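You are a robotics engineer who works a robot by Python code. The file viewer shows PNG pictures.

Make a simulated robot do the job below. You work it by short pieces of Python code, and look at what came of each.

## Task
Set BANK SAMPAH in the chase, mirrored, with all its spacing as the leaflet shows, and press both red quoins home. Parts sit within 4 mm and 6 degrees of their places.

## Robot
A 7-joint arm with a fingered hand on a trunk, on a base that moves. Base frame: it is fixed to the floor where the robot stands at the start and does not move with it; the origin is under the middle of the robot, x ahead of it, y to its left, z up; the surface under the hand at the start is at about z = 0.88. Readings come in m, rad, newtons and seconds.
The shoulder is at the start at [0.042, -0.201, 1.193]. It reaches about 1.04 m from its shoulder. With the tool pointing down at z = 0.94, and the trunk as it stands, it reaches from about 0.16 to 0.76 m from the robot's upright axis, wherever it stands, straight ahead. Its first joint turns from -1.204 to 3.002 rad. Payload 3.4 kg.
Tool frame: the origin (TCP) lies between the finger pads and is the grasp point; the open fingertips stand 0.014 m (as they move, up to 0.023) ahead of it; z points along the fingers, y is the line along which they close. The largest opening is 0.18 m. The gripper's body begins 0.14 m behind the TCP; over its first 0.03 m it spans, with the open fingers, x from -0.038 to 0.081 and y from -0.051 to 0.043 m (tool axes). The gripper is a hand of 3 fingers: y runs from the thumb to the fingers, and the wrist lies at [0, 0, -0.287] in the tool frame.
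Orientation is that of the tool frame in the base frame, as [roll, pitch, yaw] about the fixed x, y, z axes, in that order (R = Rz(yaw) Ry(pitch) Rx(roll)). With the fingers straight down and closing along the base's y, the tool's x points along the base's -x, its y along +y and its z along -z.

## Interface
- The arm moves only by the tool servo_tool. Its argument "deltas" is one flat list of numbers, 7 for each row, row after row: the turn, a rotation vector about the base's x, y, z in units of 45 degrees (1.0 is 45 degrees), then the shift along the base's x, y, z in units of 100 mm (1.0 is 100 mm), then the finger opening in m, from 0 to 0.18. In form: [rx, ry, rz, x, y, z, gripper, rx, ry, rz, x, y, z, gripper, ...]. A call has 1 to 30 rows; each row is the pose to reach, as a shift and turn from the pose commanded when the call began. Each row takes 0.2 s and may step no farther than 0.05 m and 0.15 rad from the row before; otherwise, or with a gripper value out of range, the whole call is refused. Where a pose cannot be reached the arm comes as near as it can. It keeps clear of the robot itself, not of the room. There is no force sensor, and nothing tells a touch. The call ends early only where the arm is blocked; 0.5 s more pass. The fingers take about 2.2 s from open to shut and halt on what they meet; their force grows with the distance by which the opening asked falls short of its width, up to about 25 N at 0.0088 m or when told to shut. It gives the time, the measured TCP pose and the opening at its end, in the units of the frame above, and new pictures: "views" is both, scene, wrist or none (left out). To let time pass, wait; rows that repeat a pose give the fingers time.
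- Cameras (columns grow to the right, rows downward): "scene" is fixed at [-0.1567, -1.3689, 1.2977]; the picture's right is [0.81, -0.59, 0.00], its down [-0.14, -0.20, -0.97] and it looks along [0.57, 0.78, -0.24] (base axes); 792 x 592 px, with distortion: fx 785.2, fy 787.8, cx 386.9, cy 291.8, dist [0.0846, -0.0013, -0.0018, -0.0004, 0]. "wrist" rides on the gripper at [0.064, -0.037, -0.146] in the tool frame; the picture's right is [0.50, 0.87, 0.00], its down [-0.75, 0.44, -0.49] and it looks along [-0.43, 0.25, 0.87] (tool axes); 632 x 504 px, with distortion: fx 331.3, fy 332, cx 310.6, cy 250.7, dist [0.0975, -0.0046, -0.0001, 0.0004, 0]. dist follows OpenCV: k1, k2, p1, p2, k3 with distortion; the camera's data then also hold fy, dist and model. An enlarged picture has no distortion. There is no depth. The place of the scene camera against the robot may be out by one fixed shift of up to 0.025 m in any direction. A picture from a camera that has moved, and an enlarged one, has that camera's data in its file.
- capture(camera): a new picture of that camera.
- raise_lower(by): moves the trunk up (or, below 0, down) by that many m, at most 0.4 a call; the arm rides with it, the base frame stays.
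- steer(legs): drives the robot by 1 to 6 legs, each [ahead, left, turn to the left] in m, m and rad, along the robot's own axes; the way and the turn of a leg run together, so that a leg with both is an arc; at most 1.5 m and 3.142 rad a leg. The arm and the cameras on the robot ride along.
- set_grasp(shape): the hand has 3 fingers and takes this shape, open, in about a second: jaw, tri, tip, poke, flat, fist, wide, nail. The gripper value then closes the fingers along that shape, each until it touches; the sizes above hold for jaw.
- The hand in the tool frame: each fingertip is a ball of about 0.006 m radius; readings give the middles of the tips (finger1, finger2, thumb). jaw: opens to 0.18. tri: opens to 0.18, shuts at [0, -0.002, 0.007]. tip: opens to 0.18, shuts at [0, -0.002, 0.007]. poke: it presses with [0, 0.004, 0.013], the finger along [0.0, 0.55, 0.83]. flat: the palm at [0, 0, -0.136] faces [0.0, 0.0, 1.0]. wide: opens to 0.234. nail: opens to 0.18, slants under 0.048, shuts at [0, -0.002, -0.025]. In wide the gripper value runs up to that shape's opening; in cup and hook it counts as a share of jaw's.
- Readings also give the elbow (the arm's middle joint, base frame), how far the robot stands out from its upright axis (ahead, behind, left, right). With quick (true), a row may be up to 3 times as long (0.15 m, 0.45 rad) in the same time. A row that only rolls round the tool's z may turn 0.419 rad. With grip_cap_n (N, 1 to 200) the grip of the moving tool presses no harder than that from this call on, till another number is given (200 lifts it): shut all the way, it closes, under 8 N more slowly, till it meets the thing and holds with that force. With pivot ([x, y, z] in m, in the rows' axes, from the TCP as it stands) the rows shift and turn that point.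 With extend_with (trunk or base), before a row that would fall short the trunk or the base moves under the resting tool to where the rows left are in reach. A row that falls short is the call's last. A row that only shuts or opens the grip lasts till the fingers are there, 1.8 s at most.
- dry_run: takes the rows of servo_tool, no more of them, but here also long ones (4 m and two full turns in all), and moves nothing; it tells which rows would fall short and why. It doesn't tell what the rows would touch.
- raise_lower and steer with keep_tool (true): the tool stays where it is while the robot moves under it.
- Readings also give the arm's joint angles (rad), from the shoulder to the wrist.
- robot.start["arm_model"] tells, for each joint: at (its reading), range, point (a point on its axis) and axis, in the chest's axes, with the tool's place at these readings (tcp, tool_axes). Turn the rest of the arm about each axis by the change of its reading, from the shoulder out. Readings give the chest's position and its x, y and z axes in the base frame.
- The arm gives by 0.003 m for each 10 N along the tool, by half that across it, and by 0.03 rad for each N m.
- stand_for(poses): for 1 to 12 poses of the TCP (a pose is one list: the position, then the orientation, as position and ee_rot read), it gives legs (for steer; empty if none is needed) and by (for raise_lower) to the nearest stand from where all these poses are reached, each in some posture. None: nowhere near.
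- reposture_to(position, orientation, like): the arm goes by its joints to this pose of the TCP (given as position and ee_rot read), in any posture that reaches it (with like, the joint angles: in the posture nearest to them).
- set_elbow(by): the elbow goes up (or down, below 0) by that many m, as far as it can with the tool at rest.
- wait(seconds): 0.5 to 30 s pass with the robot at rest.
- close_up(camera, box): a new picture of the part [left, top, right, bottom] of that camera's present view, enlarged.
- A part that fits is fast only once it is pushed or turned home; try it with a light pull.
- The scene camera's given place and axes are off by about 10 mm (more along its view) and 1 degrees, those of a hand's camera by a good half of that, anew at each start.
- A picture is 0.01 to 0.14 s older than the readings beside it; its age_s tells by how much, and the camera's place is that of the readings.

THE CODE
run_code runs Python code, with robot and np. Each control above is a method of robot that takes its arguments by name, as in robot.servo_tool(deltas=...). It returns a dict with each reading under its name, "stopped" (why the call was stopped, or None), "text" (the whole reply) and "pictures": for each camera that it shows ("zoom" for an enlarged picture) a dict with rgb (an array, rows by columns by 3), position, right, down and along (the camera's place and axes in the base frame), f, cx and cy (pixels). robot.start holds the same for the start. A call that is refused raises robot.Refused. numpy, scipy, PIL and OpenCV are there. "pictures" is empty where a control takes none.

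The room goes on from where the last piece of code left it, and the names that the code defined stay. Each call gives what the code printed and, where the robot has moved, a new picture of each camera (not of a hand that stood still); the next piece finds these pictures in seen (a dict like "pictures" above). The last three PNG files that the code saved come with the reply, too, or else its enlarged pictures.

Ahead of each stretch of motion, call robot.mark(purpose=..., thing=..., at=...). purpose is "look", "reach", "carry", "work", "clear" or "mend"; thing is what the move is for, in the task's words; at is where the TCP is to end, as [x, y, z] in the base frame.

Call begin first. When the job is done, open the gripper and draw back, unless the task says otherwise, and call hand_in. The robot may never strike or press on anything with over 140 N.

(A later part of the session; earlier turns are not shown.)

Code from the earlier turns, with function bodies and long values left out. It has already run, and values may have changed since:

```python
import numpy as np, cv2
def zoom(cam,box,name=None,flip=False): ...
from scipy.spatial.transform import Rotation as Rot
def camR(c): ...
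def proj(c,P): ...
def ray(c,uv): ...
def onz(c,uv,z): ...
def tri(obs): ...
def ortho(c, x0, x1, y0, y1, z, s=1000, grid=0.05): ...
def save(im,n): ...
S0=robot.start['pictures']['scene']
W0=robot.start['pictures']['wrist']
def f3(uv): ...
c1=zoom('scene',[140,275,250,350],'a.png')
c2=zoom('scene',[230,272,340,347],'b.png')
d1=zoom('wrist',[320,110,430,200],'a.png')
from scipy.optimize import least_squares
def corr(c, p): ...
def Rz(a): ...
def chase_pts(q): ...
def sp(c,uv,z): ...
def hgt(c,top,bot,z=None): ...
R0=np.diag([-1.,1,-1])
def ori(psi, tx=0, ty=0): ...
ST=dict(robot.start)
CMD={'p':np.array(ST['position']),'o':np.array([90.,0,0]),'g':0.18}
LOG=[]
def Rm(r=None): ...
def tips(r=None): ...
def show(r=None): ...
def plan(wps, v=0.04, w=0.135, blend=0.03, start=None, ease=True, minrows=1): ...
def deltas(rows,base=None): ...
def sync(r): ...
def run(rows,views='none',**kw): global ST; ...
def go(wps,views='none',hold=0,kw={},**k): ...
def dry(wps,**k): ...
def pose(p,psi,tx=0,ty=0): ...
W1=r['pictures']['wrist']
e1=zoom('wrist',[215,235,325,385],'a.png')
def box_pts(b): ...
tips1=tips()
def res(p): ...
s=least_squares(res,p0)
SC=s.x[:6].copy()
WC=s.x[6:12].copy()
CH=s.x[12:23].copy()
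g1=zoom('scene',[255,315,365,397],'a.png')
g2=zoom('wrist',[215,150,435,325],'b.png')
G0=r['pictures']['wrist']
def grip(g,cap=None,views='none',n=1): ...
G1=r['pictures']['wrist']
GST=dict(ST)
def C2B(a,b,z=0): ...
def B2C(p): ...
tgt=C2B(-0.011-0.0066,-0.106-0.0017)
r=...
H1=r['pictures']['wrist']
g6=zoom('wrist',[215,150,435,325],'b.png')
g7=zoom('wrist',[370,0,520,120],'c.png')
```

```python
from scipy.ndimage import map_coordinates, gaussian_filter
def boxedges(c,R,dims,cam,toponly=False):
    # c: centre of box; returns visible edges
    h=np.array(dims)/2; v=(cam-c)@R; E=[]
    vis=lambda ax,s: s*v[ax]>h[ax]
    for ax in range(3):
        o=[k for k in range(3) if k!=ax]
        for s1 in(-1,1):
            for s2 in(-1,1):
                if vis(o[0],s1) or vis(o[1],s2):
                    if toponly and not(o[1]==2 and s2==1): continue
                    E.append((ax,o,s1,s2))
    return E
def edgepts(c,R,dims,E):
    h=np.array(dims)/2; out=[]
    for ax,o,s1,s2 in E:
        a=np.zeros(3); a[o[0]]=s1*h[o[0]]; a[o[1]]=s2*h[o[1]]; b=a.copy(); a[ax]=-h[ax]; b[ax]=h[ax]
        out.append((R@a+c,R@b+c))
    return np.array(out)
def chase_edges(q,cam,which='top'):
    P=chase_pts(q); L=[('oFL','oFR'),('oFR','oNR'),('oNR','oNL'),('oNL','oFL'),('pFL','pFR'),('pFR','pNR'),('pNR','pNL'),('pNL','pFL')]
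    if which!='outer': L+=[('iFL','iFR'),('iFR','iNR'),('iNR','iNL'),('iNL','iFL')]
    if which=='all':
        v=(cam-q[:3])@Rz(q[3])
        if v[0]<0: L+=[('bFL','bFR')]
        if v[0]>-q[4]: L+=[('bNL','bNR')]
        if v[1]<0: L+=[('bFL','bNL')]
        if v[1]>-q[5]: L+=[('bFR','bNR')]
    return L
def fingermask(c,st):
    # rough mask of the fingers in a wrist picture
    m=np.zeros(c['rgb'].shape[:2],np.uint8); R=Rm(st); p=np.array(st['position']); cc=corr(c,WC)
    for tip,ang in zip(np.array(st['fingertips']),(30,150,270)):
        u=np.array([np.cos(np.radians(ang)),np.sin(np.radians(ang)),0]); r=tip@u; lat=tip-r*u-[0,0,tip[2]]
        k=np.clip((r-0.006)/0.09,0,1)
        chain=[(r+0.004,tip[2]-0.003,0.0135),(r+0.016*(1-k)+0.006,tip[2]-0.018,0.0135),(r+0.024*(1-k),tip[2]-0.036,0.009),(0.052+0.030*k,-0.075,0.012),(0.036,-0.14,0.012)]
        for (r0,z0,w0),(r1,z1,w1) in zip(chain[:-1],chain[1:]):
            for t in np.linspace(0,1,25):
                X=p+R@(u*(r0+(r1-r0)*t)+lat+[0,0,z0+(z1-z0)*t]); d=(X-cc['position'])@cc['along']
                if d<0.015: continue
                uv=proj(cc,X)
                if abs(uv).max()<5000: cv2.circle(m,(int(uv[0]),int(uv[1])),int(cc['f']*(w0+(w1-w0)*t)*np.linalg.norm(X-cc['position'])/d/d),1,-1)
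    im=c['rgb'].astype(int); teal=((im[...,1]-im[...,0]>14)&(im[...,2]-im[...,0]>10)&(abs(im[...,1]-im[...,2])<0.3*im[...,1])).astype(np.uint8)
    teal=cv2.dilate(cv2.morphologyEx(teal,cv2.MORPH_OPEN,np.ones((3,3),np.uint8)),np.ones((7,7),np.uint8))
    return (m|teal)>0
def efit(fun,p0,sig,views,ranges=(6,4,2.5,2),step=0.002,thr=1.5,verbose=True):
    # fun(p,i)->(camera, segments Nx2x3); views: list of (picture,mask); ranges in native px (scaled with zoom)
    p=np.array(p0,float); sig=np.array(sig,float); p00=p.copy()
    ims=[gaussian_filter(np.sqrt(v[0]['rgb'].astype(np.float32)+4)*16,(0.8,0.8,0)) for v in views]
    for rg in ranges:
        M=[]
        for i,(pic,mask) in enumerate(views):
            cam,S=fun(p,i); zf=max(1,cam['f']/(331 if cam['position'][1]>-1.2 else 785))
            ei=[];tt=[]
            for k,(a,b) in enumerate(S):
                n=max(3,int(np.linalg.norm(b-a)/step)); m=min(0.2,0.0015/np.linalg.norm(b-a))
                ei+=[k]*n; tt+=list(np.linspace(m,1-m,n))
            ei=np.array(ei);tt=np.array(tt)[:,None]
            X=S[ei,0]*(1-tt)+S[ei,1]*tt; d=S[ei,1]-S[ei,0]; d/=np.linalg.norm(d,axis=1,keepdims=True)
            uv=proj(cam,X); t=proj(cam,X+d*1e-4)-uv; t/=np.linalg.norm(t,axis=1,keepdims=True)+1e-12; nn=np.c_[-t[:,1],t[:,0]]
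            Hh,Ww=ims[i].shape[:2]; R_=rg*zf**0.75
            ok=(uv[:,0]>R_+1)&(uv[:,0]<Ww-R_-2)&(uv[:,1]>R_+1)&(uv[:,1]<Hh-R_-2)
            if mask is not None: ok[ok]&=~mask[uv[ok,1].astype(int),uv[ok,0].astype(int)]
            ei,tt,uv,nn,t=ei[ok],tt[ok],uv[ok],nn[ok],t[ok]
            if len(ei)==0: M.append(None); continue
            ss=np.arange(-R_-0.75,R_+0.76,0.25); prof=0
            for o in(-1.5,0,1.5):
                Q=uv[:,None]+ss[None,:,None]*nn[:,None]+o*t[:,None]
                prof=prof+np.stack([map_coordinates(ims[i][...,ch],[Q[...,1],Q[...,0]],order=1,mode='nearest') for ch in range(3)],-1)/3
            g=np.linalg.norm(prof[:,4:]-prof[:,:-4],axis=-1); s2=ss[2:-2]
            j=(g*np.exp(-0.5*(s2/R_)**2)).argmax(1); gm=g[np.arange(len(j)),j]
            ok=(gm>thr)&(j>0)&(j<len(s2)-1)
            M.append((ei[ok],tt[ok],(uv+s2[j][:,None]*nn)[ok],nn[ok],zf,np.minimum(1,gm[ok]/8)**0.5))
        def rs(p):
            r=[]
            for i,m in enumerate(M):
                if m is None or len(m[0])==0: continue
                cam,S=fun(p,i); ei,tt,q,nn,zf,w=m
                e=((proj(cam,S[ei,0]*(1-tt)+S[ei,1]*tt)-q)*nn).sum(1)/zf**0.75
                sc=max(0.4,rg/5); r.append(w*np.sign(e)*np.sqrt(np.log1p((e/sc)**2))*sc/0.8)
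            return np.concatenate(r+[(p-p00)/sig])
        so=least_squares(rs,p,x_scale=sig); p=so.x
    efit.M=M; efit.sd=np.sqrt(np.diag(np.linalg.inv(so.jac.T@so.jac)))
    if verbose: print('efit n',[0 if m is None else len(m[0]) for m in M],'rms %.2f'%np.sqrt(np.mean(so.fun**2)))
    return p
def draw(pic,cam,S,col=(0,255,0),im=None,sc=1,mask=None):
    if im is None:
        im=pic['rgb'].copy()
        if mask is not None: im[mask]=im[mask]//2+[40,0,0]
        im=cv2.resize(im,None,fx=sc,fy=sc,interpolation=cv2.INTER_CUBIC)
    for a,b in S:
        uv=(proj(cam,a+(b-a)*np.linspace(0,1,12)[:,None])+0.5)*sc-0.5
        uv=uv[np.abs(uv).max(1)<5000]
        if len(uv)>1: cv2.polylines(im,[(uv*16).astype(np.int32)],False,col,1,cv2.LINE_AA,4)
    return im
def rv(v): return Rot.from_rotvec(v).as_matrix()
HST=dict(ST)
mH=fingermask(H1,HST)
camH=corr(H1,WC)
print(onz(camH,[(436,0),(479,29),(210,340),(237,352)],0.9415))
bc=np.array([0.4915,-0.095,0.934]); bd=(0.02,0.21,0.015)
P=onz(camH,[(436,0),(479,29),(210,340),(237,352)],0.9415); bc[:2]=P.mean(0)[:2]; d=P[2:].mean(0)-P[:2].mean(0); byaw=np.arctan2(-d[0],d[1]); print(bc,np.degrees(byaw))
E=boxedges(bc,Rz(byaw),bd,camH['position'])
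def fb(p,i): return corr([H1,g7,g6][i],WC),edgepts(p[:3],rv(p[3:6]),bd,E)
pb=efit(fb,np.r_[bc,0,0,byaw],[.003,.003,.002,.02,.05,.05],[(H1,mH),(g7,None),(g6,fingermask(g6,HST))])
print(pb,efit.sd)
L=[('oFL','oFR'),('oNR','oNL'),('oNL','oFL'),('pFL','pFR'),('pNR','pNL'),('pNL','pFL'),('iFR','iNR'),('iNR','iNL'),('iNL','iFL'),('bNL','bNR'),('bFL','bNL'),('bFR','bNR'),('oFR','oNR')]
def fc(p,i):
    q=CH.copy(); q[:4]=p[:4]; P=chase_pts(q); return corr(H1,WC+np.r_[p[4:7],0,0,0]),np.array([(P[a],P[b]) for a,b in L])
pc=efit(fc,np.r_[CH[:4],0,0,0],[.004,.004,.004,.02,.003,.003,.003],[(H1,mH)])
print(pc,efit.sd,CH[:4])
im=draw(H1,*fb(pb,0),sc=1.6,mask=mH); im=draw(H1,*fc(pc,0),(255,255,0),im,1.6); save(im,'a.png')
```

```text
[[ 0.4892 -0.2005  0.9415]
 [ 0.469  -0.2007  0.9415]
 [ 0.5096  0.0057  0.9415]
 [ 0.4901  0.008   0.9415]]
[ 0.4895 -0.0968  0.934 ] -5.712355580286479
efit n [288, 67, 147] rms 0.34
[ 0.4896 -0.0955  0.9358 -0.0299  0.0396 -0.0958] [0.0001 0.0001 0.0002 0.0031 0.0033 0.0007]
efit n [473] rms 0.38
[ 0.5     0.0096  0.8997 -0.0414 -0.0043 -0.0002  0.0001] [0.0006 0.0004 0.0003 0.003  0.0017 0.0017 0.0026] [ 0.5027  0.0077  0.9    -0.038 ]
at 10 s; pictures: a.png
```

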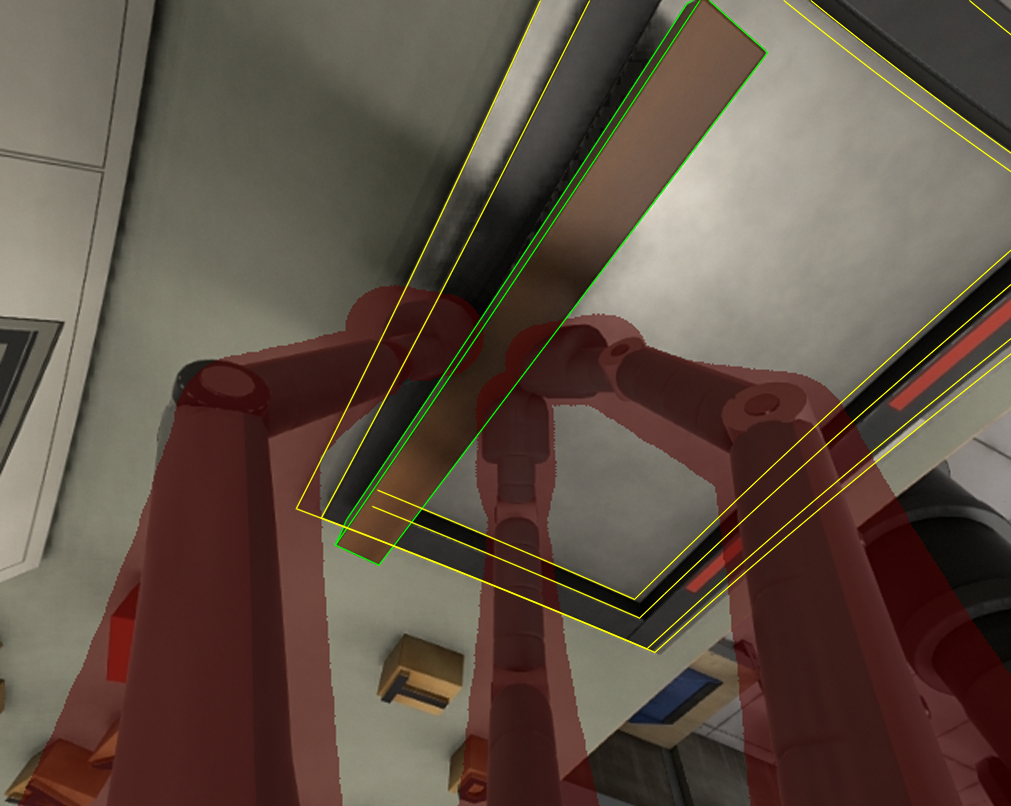

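```python
def toO(R,near):
    M=R0.T@R  # = Rz(-(psi-90)) Rxy in tool axes
    a=Rot.from_matrix(M).as_euler('xyz',degrees=True)
    psi=90-a[2]; psi+=360*np.round((near-psi)/360)
    o=np.array([psi,a[0],a[1]]); assert np.allclose(ori(*o),R,atol=1e-6)
    return o
def toolfor(c,R,c2,R2,st=None):
    st=st or ST
    D=R2@R.T; return c2+D@(np.array(st['position'])-c), toO(D@Rm(st),CMD['o'][0])
def fb2(p,i): return corr([H1,g7,g6][i],WC+np.r_[pc[4:7],0,0,0]),edgepts(p[:3],rv(p[3:6]),bd,E)
pb=efit(fb2,pb,[.003,.003,.002,.02,.05,.05],[(H1,mH),(g7,None),(g6,fingermask(g6,HST))]); print(pb)
CH[:4]=pc[:4]
rb=pb[3:6].copy(); rb[1]=0
p,o=toolfor(pb[:3],rv(rb),C2B(-0.0115,-0.1068,0.0165),Rz(CH[3])); print(p,o)
sync(ST)
r=go([(p+[-0.001,-0.001,0.010],o,None),(p,o,None)],views='both',v=0.008,blend=0.004)
show(); print(tips())
g5=zoom('scene',[220,255,330,337],'a.png')
g6=zoom('wrist',[180,260,330,380],'b.png')
```

```text
efit n [262, 59, 138] rms 0.42
[ 0.4924 -0.0923  0.947  -0.0319  0.1759 -0.0959]
[ 0.474  -0.1013  0.9139] [180.8201   0.0481  -2.0001]
t 12.0 p [ 0.4753 -0.1019  0.9242] psi 180.4 z [ 0.02   0.032 -0.999] g 0.0245 stop None
  tips [[0.0018, 0.0077, 0.0049], [-0.0072, 0.0075, 0.0045], [0.0001, -0.02, 0.0047]] 
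  q [1.81, 0.75, -1.714, 1.876, -1.475, 1.47, 1.105] elbow [0.3422, -0.4405, 1.2346] base [0.0006, 0.0, -0.002] chest [0.0235, -0.0045, 1.1902]
[[ 0.4677 -0.1036  0.9191]
 [ 0.4678 -0.0946  0.9198]
 [ 0.4954 -0.1017  0.9199]]
at 12 s; pictures: scene, wrist, a.png, b.png
```

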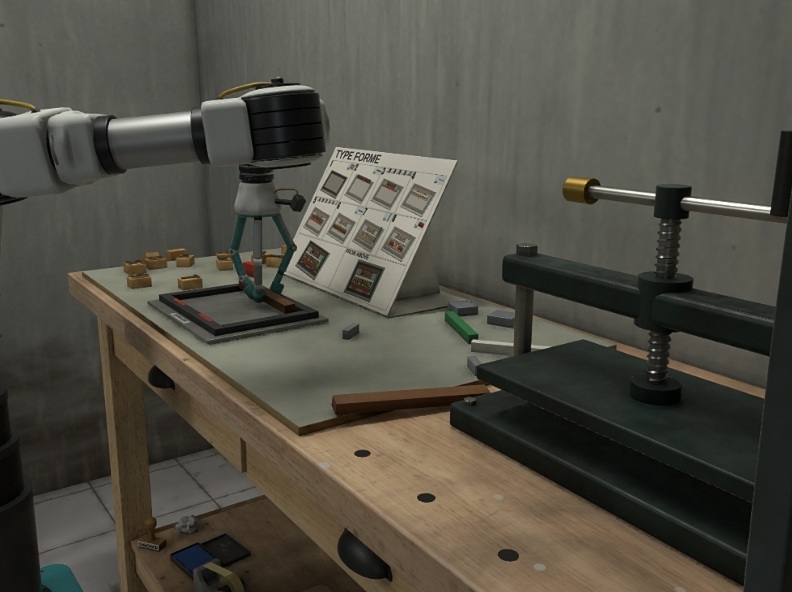

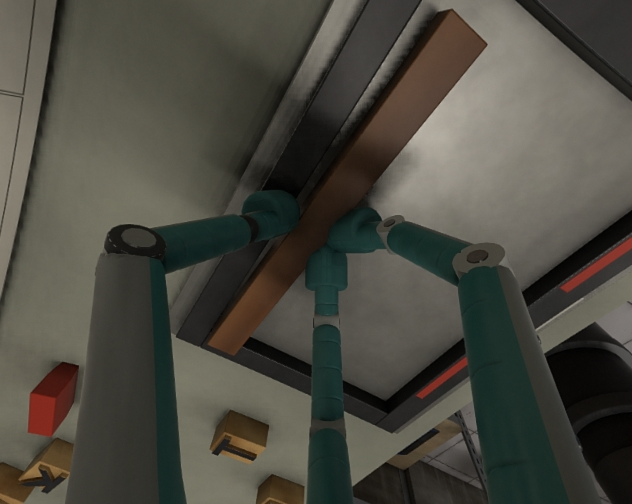

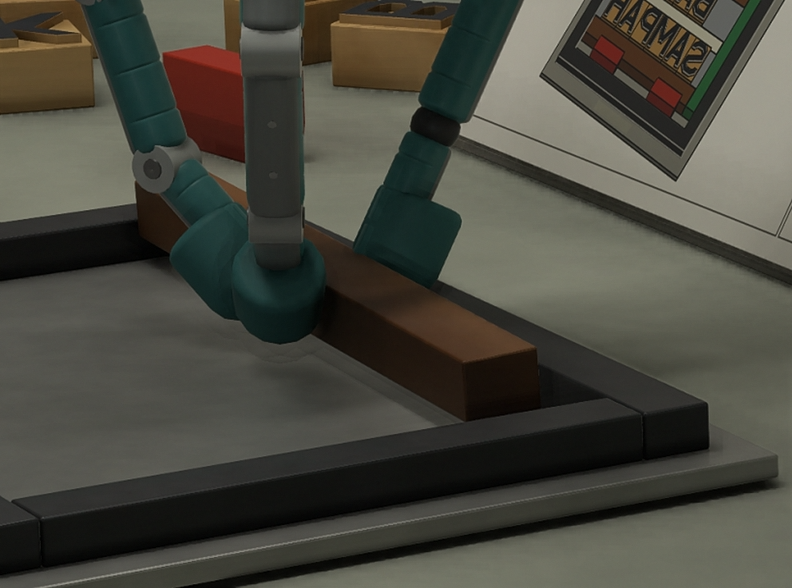

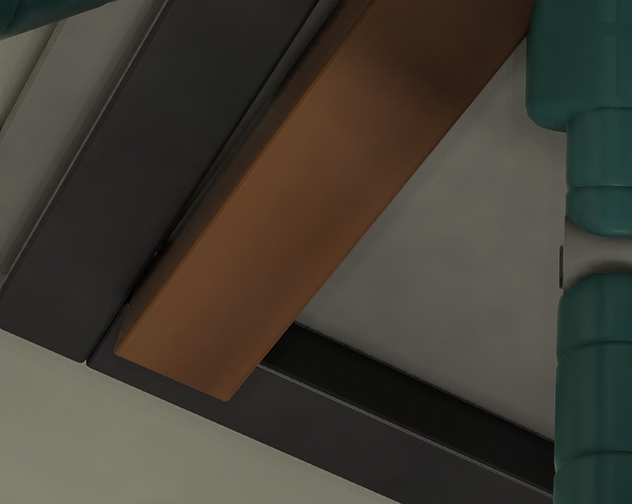

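```python
H2=r['pictures']['wrist']; H2ST=dict(ST); m2=fingermask(H2,ST)
cam=corr(H2,WC)
def fc(p,i):
    q=CH.copy(); q[:4]=p[:4]; P=chase_pts(q); return corr(H2,WC+np.r_[p[4:7],0,0,0]),np.array([(P[a],P[b]) for a,b in L])
pc2=efit(fc,np.r_[CH[:4],0,0,0],[.004,.004,.004,.02,.003,.003,.003],[(H2,m2)]); print(pc2,CH[:4])
def pnp(cam,pts3,uv,p0,sig):
    f=lambda p: np.r_[(proj(cam,np.array(pts3)@rv(p[3:]).T+p[:3])-uv).ravel(),(p-p0)/sig]
    s=least_squares(f,p0,x_scale=sig); return s.x,s.fun
cam=fc(pc2,0)[0]
pb,e=pnp(cam,[(.01,-.105,.0075),(-.01,-.105,.0075),(.01,.105,.0075),(-.01,.105,.0075)],np.array([(452,9),(487,44),(207,346),(235,355)]),np.array([.485,-.1,.915,0,0,-.05]),np.array([.01,.01,.005,.05,.1,.1]))
print(pb,e.round(1))
q=CH.copy(); q[:4]=pc2[:4]
print('in chase',((np.array([(.01,-.105,-.0075),(.01,.105,-.0075)])@rv(pb[3:]).T+pb[:3])-q[:3])@Rz(q[3]))
im=draw(H2,cam,edgepts(pb[:3],rv(pb[3:]),bd,E),sc=1.6); im=draw(H2,*fc(pc2,0),(255,255,0),im,1.6); save(im,'a.png')
```

```text
efit n [592] rms 0.46
[ 0.4994  0.0042  0.9023 -0.0419  0.002   0.0029  0.0018] [ 0.5     0.0096  0.8997 -0.0414]
[ 0.4802 -0.1012  0.9158  0.0134 -0.1085 -0.0747] [-0.  -0.7 -0.1  0.8 -0.  -0.5  0.2  0.5 -0.5 -0.1  0.2  0.3 -1.1 -0.2]
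in chase [[-0.0074 -0.2112  0.0053]
 [-0.0007 -0.0014  0.0089]]
at 12 s; pictures: a.png
```

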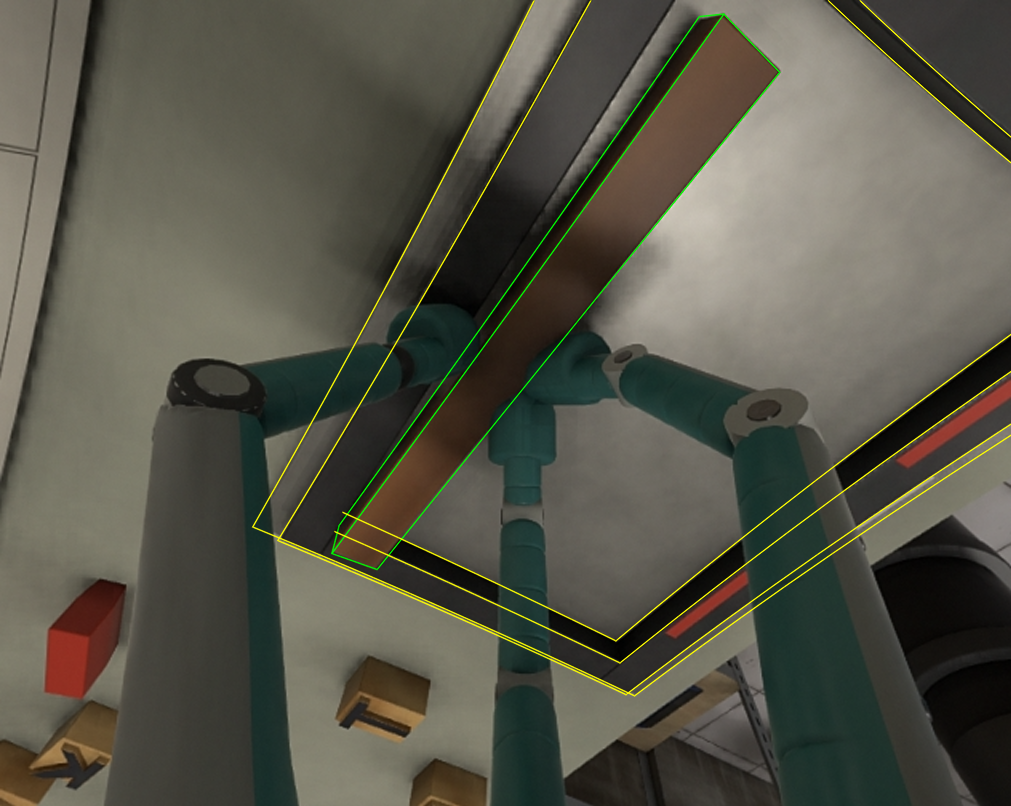

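```python
c1b=zoom('scene',[140,275,250,350]); c2b=zoom('scene',[230,272,340,347])
save(np.r_[np.stack([c1['rgb'][...,1],c1b['rgb'][...,1],c1b['rgb'][...,1]],-1),np.stack([c2['rgb'][...,1],c2b['rgb'][...,1],c2b['rgb'][...,1]],-1)],'a.png')
print(ST['text'])
```

```text
time_s: 12.0
position: [0.4753, -0.1019, 0.9242]
ee_rot: [-3.121, 0.032, -1.563]
grip_width: 0.0245
shape: jaw
fingertips: [[0.0018, 0.0077, 0.0049], [-0.0072, 0.0075, 0.0045], [0.0001, -0.02, 0.0047]]
joint angles: [1.81, 0.75, -1.714, 1.876, -1.475, 1.47, 1.105]
elbow: [0.3422, -0.4405, 1.2346]
joints allow a turn about the tool's z of: [1.92, -4.014]
trunk travel left (down, up): [-0.296, 0.247]
robot x, y, heading: [0.0006, 0.0, -0.002]
stands out: [0.578, 0.255, 0.237, 0.518]
chest position: [0.0235, -0.0045, 1.1902]
chest axes: [[0.997, 0.0003, -0.0774], [0.0, 1.0, 0.0039], [0.0774, -0.0039, 0.997]]
at 12 s; pictures: a.png
```

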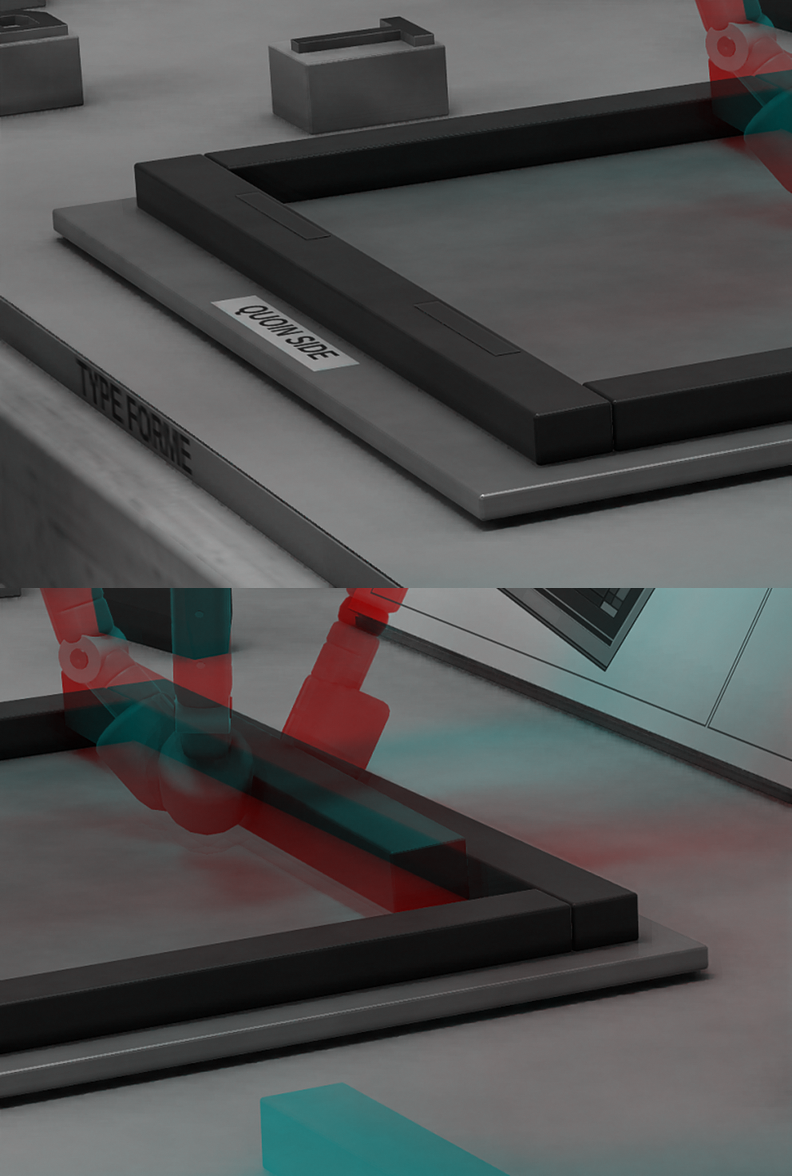

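```python
r=go([([0.4745,-0.1015,0.9245],[180.8,0,-1.8],None),([0.478,-0.1018,0.926],[182.2,0,-1.4],None)],views='both',v=0.008,blend=0.003)
show(); print(tips())
g5=zoom('scene',[220,255,330,337],'a.png')
```

```text
t 13.2 p [ 0.4774 -0.102   0.9257] psi 182.0 z [ 0.     0.017 -1.   ] g 0.0213 stop None
  tips [[0.0018, 0.0077, 0.0049], [-0.0072, 0.0075, 0.0045], [0.0002, -0.0195, 0.0065]] 
  q [1.813, 0.735, -1.712, 1.855, -1.457, 1.494, 1.073] elbow [0.3458, -0.4333, 1.2334] base [0.0006, 0.0, -0.002] chest [0.0265, -0.0044, 1.1879]
[[ 0.4698 -0.104   0.9208]
 [ 0.4697 -0.095   0.9213]
 [ 0.4969 -0.1014  0.9192]]
at 13 s; pictures: scene, wrist, a.png
```

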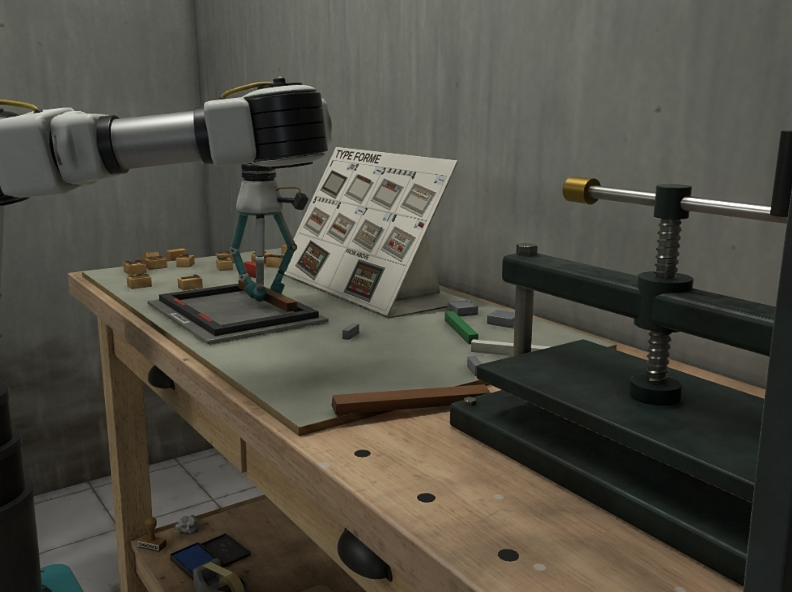

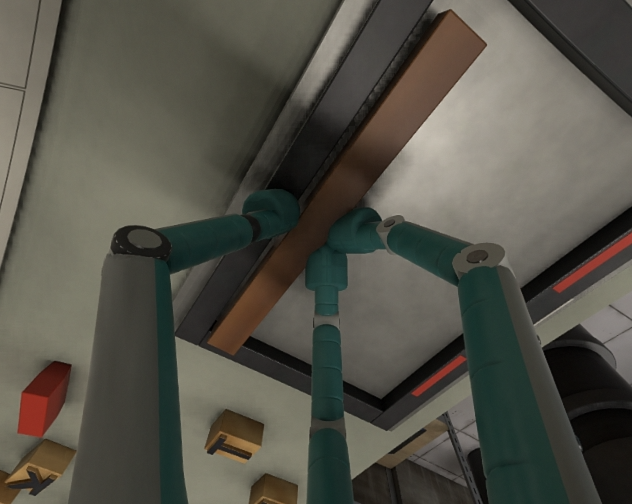

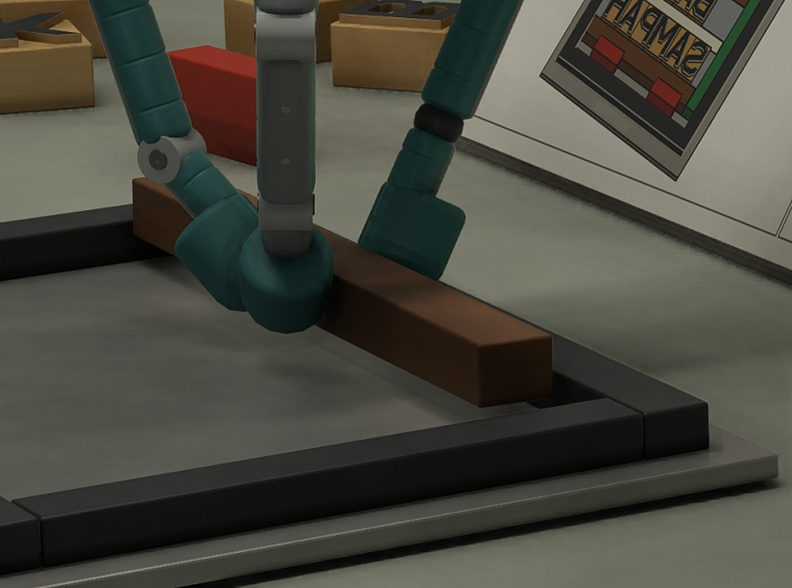

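```python
robot.mark(purpose='clear',thing='first brown bar',at=[0.478,-0.102,0.926])
r=grip(0.046,None,'both')
show(); print(tips())
g5=zoom('scene',[220,255,330,337],'a.png')
H3=r['pictures']['wrist']; H3ST=dict(ST)
```

```text
t 14.8 p [ 0.4787 -0.103   0.9252] psi 182.0 z [ 0.     0.017 -1.   ] g 0.047 stop None
  tips [[0.0248, 0.015, 0.0076], [-0.0258, 0.0137, 0.0075], [-0.0004, -0.0292, 0.0074]] 
  q [1.813, 0.737, -1.712, 1.855, -1.457, 1.494, 1.072] elbow [0.346, -0.436, 1.2326] base [0.0006, 0.0, -0.002] chest [0.0264, -0.0045, 1.188]
[[ 0.4646 -0.1282  0.9172]
 [ 0.4641 -0.0776  0.9181]
 [ 0.5079 -0.1015  0.9178]]
at 15 s; pictures: scene, wrist, a.png
```

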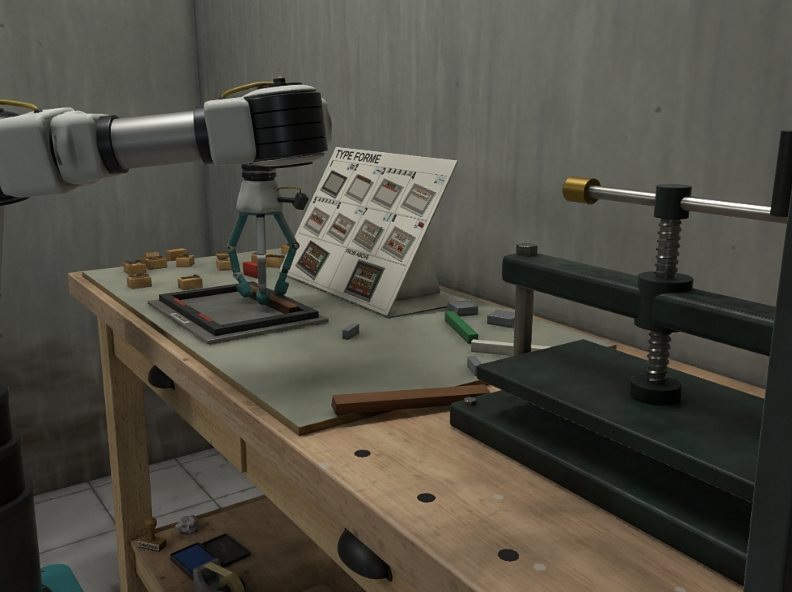

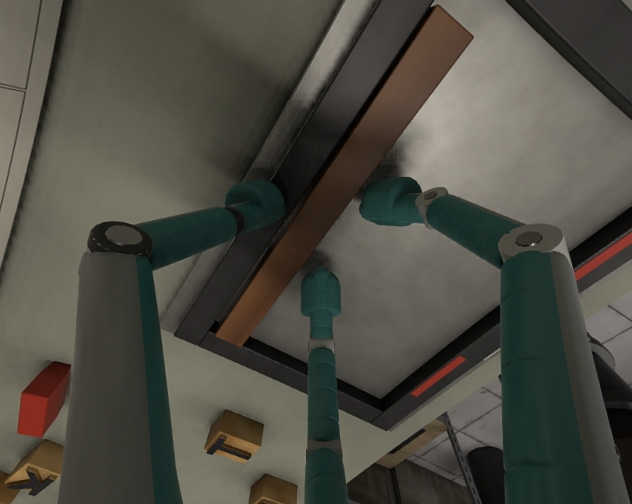

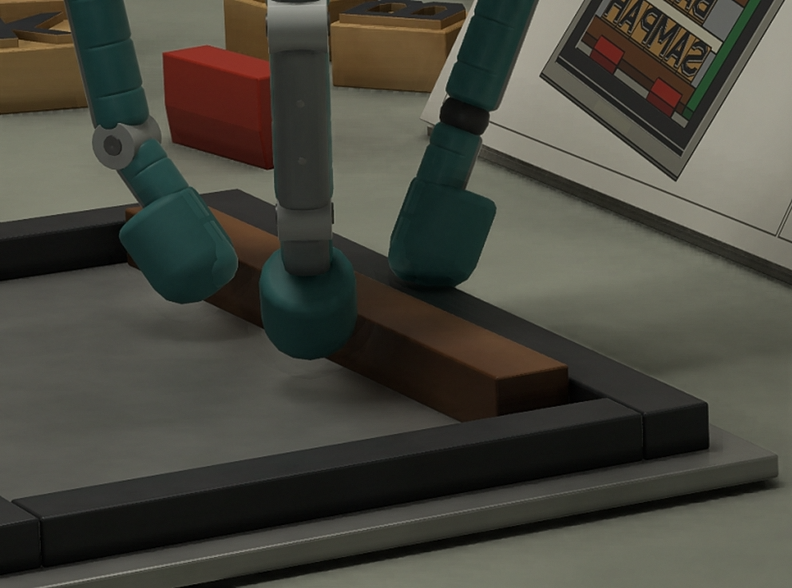

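```python
H4=LOG[-2]['pictures']['wrist']; H4ST=LOG[-2]
VW=[(W0,robot.start),(W1,LOG[0]),(G0,LOG[1]),(H1,HST),(H4,H4ST),(H3,H3ST)]
def polymask(cam,c,R,dims,shape,grow=3):
    P=np.array([[a,b,d] for a in(-1,1) for b in(-1,1) for d in(-1,1)])*np.array(dims)/2@R.T+c
    pts=np.concatenate([proj(cam,P[i]+(P[j]-P[i])*np.linspace(0,1,5)[:,None]) for i in range(8) for j in range(i)])
    pts=pts[np.abs(pts).max(1)<5000]
    m=np.zeros(shape[:2],np.uint8)
    if len(pts)>2: cv2.fillConvexPoly(m,cv2.convexHull(pts.astype(np.int32)),1)
    return cv2.dilate(m,np.ones((2*grow+1,)*2,np.uint8))>0
def brown(pic):
    im=pic['rgb'].astype(float); m=((im[...,0]>1.25*im[...,1])&(im[...,0]>30)).astype(np.uint8)
    return cv2.dilate(cv2.morphologyEx(m,cv2.MORPH_OPEN,np.ones((3,3),np.uint8)),np.ones((11,11),np.uint8))>0
views=[(a,fingermask(a,b)|brown(a)) for a,b in VW]+[(c1,None),(c2,None)]
# first each view alone, to get it close
V0=[]; Ls=[]
for i,(a,m) in enumerate(views[:6]):
    Li=chase_edges(CH,a['position'],'all'); Ls.append(Li); P=chase_pts(CH); S=np.array([(P[u],P[v]) for u,v in Li])
    best=None
    for dy in(-.004,0,.004):
      for dx in (-.003,.003):
        sh=camR(a)@np.array([dx,dy,0])
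        v=efit(lambda p,i:(corr(a,WC+p),S),np.r_[0,0,0,sh],[.004]*3+[.003]*3,[(a,m)],verbose=False,step=0.003)
        ei,tt,q,nn,zf,w=efit.M[0]; e=((proj(corr(a,WC+v),S[ei,0]*(1-tt)+S[ei,1]*tt)-q)*nn).sum(1); sc=(w*w*(abs(e)<0.7)).sum()
        if best is None or sc>best[0]: best=(sc,v)
    V0.append(best[1]); print(i,best[0].round(0),best[1],'base shift',best[1][3:]@camR(a))
```

```text
0 509.0 [-0.004   0.001   0.0051  0.0039 -0.0034 -0.0012] base shift [-0.005   0.0016 -0.0006]
1 382.0 [-0.0046 -0.0028  0.0025  0.0018  0.0029  0.0036] base shift [-0.0036  0.003  -0.0017]
2 164.0 [-0.0003 -0.0006  0.0025  0.0006  0.0044  0.0041] base shift [-0.0033  0.0049 -0.0014]
3 319.0 [ 0.0001 -0.002   0.0004 -0.001   0.0019  0.0034] base shift [-0.0006  0.0034 -0.002 ]
4 299.0 [ 0.0031 -0.0029  0.0007 -0.0014  0.0017  0.004 ] base shift [-0.0006  0.0037 -0.0026]
5 295.0 [-0.0007  0.0006 -0.0005 -0.0011  0.0012  0.0041] base shift [-0.0006  0.0032 -0.0029]
at 15 s; pictures: none, as the robot has not moved
```

```python
q0=CH.copy(); sh=np.array([0.0015,-0.0033,0.002]); q0[:3]+=sh
Ls+= [chase_edges(CH,S0['position'],'outer')[1:3]+[('pFR','pNR'),('pNR','pNL'),('oNLb','oNRb'),('oNRb','oFRb'),('bFL','bNL'),('oNL','oFL')], [('oFL','oFR'),('oNL','oFL'),('bFL','bFR'),('bFL','bNL'),('oNRb','oFRb'),('pFR','pNR'),('oFR','oFRb'),('pFR','pFRb')]]
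tipobs=[(e1,tips1[1],(491,163)),(g2,tips(LOG[1])[1],(307,374))]
def fall(p,i):
    P=chase_pts(p[:11]); S=np.array([(P[u],P[v]) for u,v in Ls[i]])
    if i>=6: return corr(views[i][0],p[17:23]),S
    return corr(views[i][0],p[11:17]+p[23+6*i:29+6*i]),S
Vi=np.array([np.r_[V0[i][:3],V0[i][3:]+camR(VW[i][0])@sh] for i in range(6)])
SC0=SC.copy(); SC0[3:]+=camR(S0)@(q0[:3]-s.x[12:15])
p0=np.r_[q0,WC,SC0,Vi.ravel()]
sig=np.r_[.004,.004,.004,.01,.002,.002,.001,.001,.001,.001,.001,[.006]*3,[.003]*3,[.006]*3,[.01]*3,np.tile([.002]*3+[.001]*3,6)]
import inspect
def efit(fun,p0,sig,views,ranges=(6,4,2.5,2),step=0.002,thr=1.5,verbose=True,prior=None,extra=None):
    p=np.array(p0,float); sig=np.array(sig,float); p00=p.copy() if prior is None else np.array(prior,float)
    ims=[]
    for v in views:
        if '_g' not in v[0]: v[0]['_g']=gaussian_filter(np.sqrt(v[0]['rgb'].astype(np.float32)+4)*16,(0.8,0.8,0))
        ims.append(v[0]['_g'])
    for rg in ranges:
        M=[]; tot=0
        for i,(pic,mask) in enumerate(views):
            cam,S=fun(p,i); zf=max(1,cam['f']/(331 if cam['position'][1]>-1.2 else 785))
            ei=[];tt=[]
            for k,(a,b) in enumerate(S):
                l=np.linalg.norm(b-a); n=int(np.clip(l/step,4,50)); m=min(0.2,0.0015/l)
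                ei+=[k]*n; tt+=list(np.linspace(m,1-m,n))
            ei=np.array(ei);tt=np.array(tt)[:,None]
            X=S[ei,0]*(1-tt)+S[ei,1]*tt; d=S[ei,1]-S[ei,0]; d/=np.linalg.norm(d,axis=1,keepdims=True)
            uv=proj(cam,X); t=proj(cam,X+d*1e-4)-uv; t/=np.linalg.norm(t,axis=1,keepdims=True)+1e-12; nn=np.c_[-t[:,1],t[:,0]]
            Hh,Ww=ims[i].shape[:2]; R_=rg*zf**0.75
            ok=(uv[:,0]>R_+1)&(uv[:,0]<Ww-R_-2)&(uv[:,1]>R_+1)&(uv[:,1]<Hh-R_-2)
            if mask is not None: ok[ok]&=~mask[uv[ok,1].astype(int),uv[ok,0].astype(int)]
            ei,tt,uv,nn,t=ei[ok],tt[ok],uv[ok],nn[ok],t[ok]; tot+=len(ei)
            if len(ei)==0: M.append(None); continue
            ss=np.arange(-R_-0.75,R_+0.76,0.25); prof=0
            for o in(-1.5,0,1.5):
                Q=uv[:,None]+ss[None,:,None]*nn[:,None]+o*t[:,None]
                prof=prof+np.stack([map_coordinates(ims[i][...,ch],[Q[...,1],Q[...,0]],order=1,mode='nearest') for ch in range(3)],-1)/3
            g=np.linalg.norm(prof[:,4:]-prof[:,:-4],axis=-1); s2=ss[2:-2]
            j=(g*np.exp(-0.5*(s2/R_)**2)).argmax(1); gm=g[np.arange(len(j)),j]
            ok=(gm>thr)&(j>0)&(j<len(s2)-1)
            M.append((ei[ok],tt[ok],(uv+s2[j][:,None]*nn)[ok],nn[ok],zf,np.minimum(1,gm[ok]/8)**0.5))
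        def errs(p):
            r=[];W=[]
            for i,m in enumerate(M):
                if m is None or len(m[0])==0: continue
                cam,S=fun(p,i); ei,tt,q,nn,zf,w=m
                r.append(((proj(cam,S[ei,0]*(1-tt)+S[ei,1]*tt)-q)*nn).sum(1)/zf**0.75); W.append(w)
            return (np.concatenate(r),np.concatenate(W)) if r else (np.zeros(0),np.zeros(0))
        sc=max(0.5,rg/3)
        def rs(p):
            e,w=errs(p)
            return np.r_[w*np.sign(e)*np.sqrt(np.log1p((e/sc)**2))*sc/1.5,(p-p00)/sig,[] if extra is None else extra(p)]
        so=least_squares(rs,p,x_scale=sig,max_nfev=25); p=so.x
    e,w=errs(p); efit.score=float((w*w*np.exp(-(e/0.7)**2)).sum()); efit.frac=efit.score/max(tot,1)
    efit.M=M; efit.sd=np.sqrt(np.diag(np.linalg.inv(so.jac.T@so.jac)))
    if verbose: print('efit n',[0 if m is None else len(m[0]) for m in M],'score %.0f frac %.2f'%(efit.score,efit.frac))
    return p
prior=np.r_[q0,np.zeros(6),np.zeros(6),np.zeros(36)]; sig[11:23]=[.008]*3+[.004,.004,.008]+[.012]*3+[.018]*3
ex=lambda p: np.concatenate([(proj(corr(c,p[11:17]),X)-uv)/3 for c,X,uv in tipobs])
pa=efit(fall,p0,sig,views,ranges=(2.5,2,1.5),prior=prior,extra=ex)
print('CH',pa[:11],'\n sd',efit.sd[:11]);print('WC',pa[11:17],efit.sd[11:17]);print('SC',pa[17:23]);print(pa[23:].reshape(6,6)); print(ex(pa))
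ims=[draw(views[i][0],*fall(pa,i),(255,255,0)) for i in (1,3,5,0)]
save(np.r_[np.concatenate(ims[:2],1),np.concatenate(ims[2:],1)],'a.png')
```

```text
efit n [458, 263, 125, 289, 271, 302, 280, 212] score 1794 frac 0.80
CH [ 0.5014  0.0045  0.9039 -0.0324  0.1533  0.2301  0.0173  0.0116  0.0121  0.0178  0.0066] 
 sd [0.0008 0.001  0.0015 0.0027 0.0004 0.0006 0.0001 0.0001 0.0001 0.0002 0.001 ]
WC [-0.0069 -0.0054  0.     -0.0052 -0.0006 -0.0141] [0.0015 0.0019 0.0024 0.0006 0.0005 0.0017]
SC [-0.0041  0.0019  0.0001 -0.0063  0.0136  0.0024]
[[ 0.0002  0.0009  0.0004  0.0003  0.     -0.0005]
 [-0.0015 -0.001   0.0002  0.0002  0.0004 -0.0006]
 [-0.0006 -0.0004  0.0007 -0.0004  0.0005 -0.0002]
 [ 0.0002  0.0001 -0.0006 -0.0001 -0.0002  0.0002]
 [ 0.0012 -0.0004 -0.0001 -0.0004 -0.0008  0.0006]
 [ 0.0005  0.0007 -0.0006  0.0004 -0.0004  0.0003]]
[-0.1091  1.4263 -0.1179 -1.405 ]
at 15 s; pictures: a.png
```

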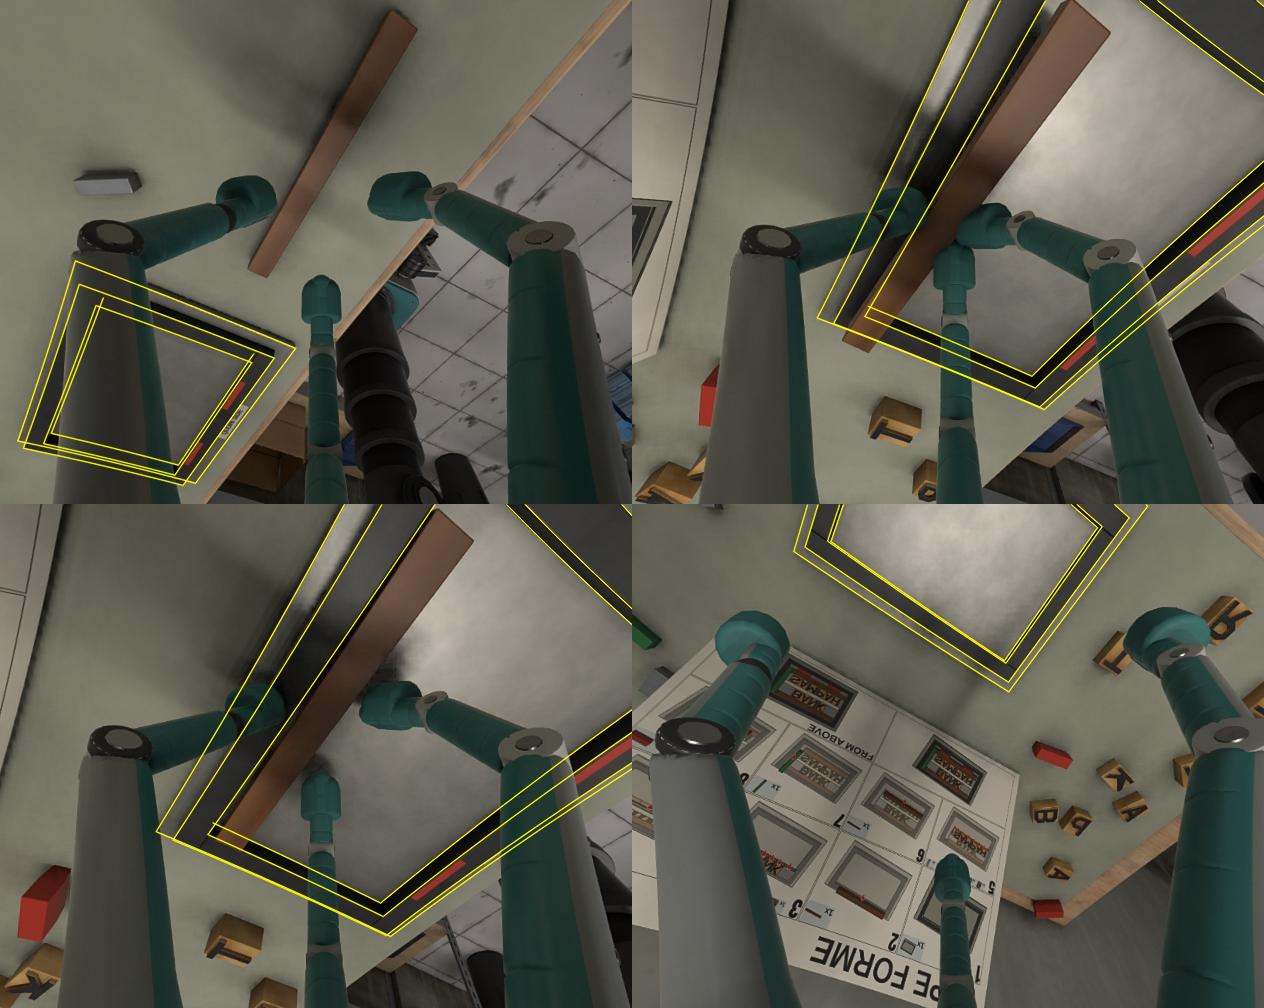

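```python
def mark(pic,cam,X,rad=0.006,im=None,col=(255,0,0)):
    im=pic['rgb'].copy() if im is None else im
    for x in np.atleast_2d(X):
        uv=proj(cam,x); d=(x-cam['position'])@cam['along']
        cv2.circle(im,(int(uv[0]*16),int(uv[1]*16)),int(16*cam['f']*rad/d),col,1,cv2.LINE_AA,4)
    return im
def bright(im,g=0.6): return (255*(im/255.)**g).astype(np.uint8)
k1=zoom('scene',[228,272,296,322]); k2=zoom('wrist',[265,225,375,312]); k3=zoom('wrist',[225,150,435,250])
print(k1['f'],k2['f'],k3['f'])
save(mark(k1,corr(k1,pa[17:23]),tips(),im=bright(k1['rgb'])),'a.png')
save(mark(k2,corr(k2,pa[11:17]),tips(),im=bright(k2['rgb'])),'b.png')
save(mark(g1,corr(g1,pa[17:23]),tips(LOG[1]),im=bright(g1['rgb'])),'c.png')
```

```text
9210.2 1909.2 1007.5
at 15 s; pictures: a.png, b.png, c.png
```

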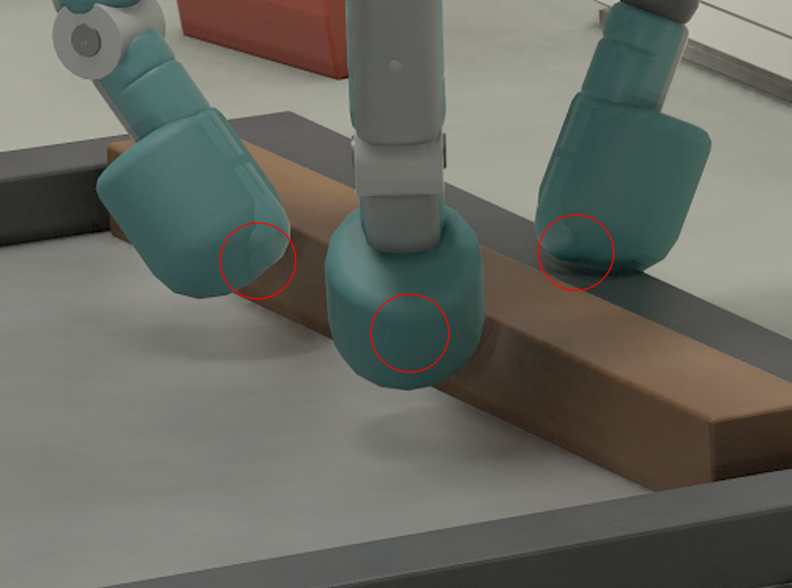

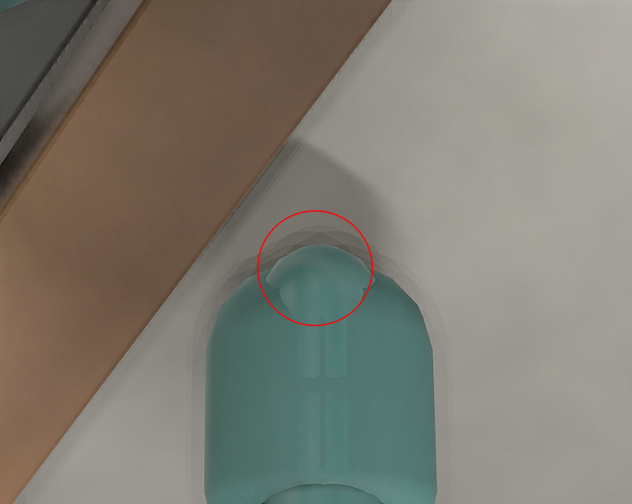

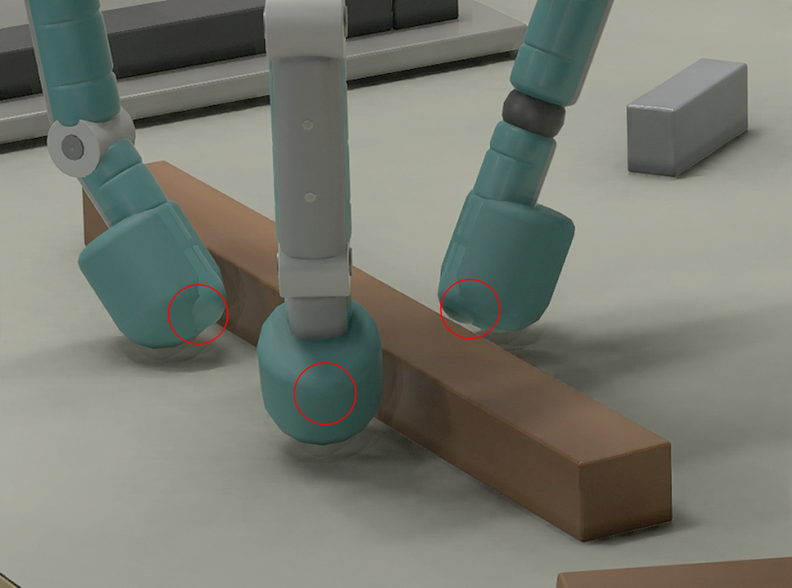

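```python
def mount(c,st):
    R=Rm(st); return (c['position']-np.array(st['position']))@R, camR(c)@R
for nm,c,st in [('W0',W0,robot.start),('d1',d1,robot.start),('W1',W1,LOG[0]),('e1',e1,LOG[0]),('G0',G0,LOG[1]),('g2',g2,LOG[1]),('G1',G1,GST),('H1',H1,HST),('g7',g7,HST),('H2',H2,H2ST),('H4',H4,H4ST),('H3',H3,H3ST),('k2',k2,H3ST)]:
    t,M=mount(c,st); print(nm,t,M[2],M[0],c['position'])
print(robot.capture(camera='wrist')['text'])
```

```text
W0 [ 0.064  -0.0378 -0.1466] [-0.4262  0.244   0.8711] [0.4991 0.8665 0.0015] [ 0.4504 -0.1074  1.3191]
d1 [ 0.064  -0.0378 -0.1466] [-0.4262  0.244   0.8711] [0.4991 0.8665 0.0015] [ 0.4504 -0.1074  1.3191]
W1 [ 0.0652 -0.0383 -0.1458] [-0.4242  0.2454  0.8717] [ 0.4992  0.8665 -0.0012] [ 0.4049 -0.4887  1.1463]
e1 [ 0.0652 -0.0383 -0.1458] [-0.4242  0.2454  0.8717] [ 0.4992  0.8665 -0.0012] [ 0.4049 -0.4887  1.1463]
G0 [ 0.0647 -0.0373 -0.1453] [-0.4281  0.246   0.8696] [0.4998 0.8661 0.0011] [ 0.4051 -0.4923  1.0573]
g2 [ 0.0647 -0.0373 -0.1453] [-0.4281  0.246   0.8696] [0.4998 0.8661 0.0011] [ 0.4051 -0.4923  1.0573]
G1 [ 0.0643 -0.0375 -0.1455] [-0.4263  0.2475  0.8701] [ 0.5012  0.8654 -0.0006] [ 0.4049 -0.4922  1.0576]
H1 [ 0.0648 -0.0371 -0.1469] [-0.4255  0.2439  0.8714] [0.4981 0.8672 0.0004] [ 0.5165 -0.1632  1.0916]
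g7 [ 0.0648 -0.0371 -0.1469] [-0.4255  0.2439  0.8714] [0.4981 0.8672 0.0004] [ 0.5165 -0.1632  1.0916]
H2 [ 0.0658 -0.0374 -0.1464] [-0.4257  0.2471  0.8705] [ 0.5018  0.865  -0.0003] [ 0.5102 -0.1721  1.0692]
H4 [ 0.0646 -0.0371 -0.1474] [-0.4278  0.2467  0.8696] [0.5007 0.8656 0.0009] [ 0.5167 -0.1678  1.072 ]
H3 [ 0.0636 -0.0371 -0.1476] [-0.4264  0.2468  0.8702] [ 0.5007  0.8656 -0.0002] [ 0.518  -0.1678  1.0717]
k2 [ 0.0636 -0.0371 -0.1476] [-0.4264  0.2468  0.8702] [ 0.5007  0.8656 -0.0002] [ 0.518  -0.1678  1.0717]
taken
at 15 s; pictures: none, as the robot has not moved
```

```python
ms=[mount(c,st) for c,st in [(W0,robot.start),(W1,LOG[0]),(G0,LOG[1]),(G1,GST),(H1,HST),(H2,H2ST),(H4,H4ST),(H3,H3ST)]]
MT=np.mean([m[0] for m in ms],0); MR=Rot.from_matrix([m[1] for m in ms]).mean().as_matrix(); print(MT,MR)
def toolpose(c):
    R=camR(c).T@MR; return c['position']-R@MT,R
def tipsc(c,st):
    p,R=toolpose(c); return p+np.array(st['fingertips'])@R.T
def tipsavg(c,st): return (tipsc(c,st)+tips(st))/2
tipobs=[(e1,tipsc(e1,LOG[0])[1],(491,163)),(g2,tipsc(g2,LOG[1])[1],(307,374)),(k2,tipsc(k2,H3ST)[1],(321,299))]
tipobs_s=[(g1,tipsavg(G0,LOG[1])[1],(200,298)),(k1,tipsavg(H3,H3ST)[1],(254,235))]
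ex=lambda p: np.concatenate([(proj(corr(c,p[11:17]),X)-uv)/(c['f']/0.2*0.0005) for c,X,uv in tipobs]+[(proj(corr(c,p[17:23]),X)-uv)/(c['f']/1.3*0.0008) for c,X,uv in tipobs_s]+[[(p[2]+p[7]-0.9128)/0.001]])
pa2=efit(fall,pa,sig,views,ranges=(2,1.5),prior=prior,extra=ex)
print('CH',pa2[:11],'\n sd',efit.sd[:11]);print('WC',pa2[11:17],efit.sd[11:17]);print('SC',pa2[17:23]);print(pa2[23:].reshape(6,6)); print(ex(pa2))
```

```text
[ 0.0646 -0.0374 -0.1464] [[ 0.5001  0.866   0.0002]
 [-0.7538  0.4354 -0.4922]
 [-0.4263  0.2459  0.8705]]
efit n [458, 262, 125, 289, 271, 302, 280, 212] score 1790 frac 0.80
CH [ 0.5015  0.005   0.9006 -0.0334  0.1534  0.2302  0.0173  0.0116  0.0122  0.0178  0.0066] 
 sd [0.0006 0.0007 0.0005 0.0022 0.0004 0.0005 0.0001 0.0001 0.0001 0.0002 0.001 ]
WC [-0.0067 -0.0055  0.0009 -0.0054 -0.0016 -0.0112] [0.0015 0.0018 0.0021 0.0005 0.0004 0.0009]
SC [-0.0039  0.0032  0.0005 -0.0083  0.017   0.0025]
[[ 0.0004  0.0014  0.0006  0.0006 -0.0001 -0.0005]
 [-0.0016 -0.0009  0.0002  0.0004  0.0004 -0.0006]
 [-0.0006 -0.0002  0.0006 -0.0002  0.0004 -0.0001]
 [ 0.0003  0.     -0.0006 -0.0001 -0.0003  0.0002]
 [ 0.0013 -0.0004 -0.0002 -0.0004 -0.001   0.0007]
 [ 0.0006  0.0006 -0.0007  0.0003 -0.0006  0.0003]]
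[-0.1976  0.9196  0.5178  0.39   -0.8083 -0.7504 -0.1096  0.6939  0.1081  0.3106 -0.5808]
at 15 s; pictures: none, as the robot has not moved
```

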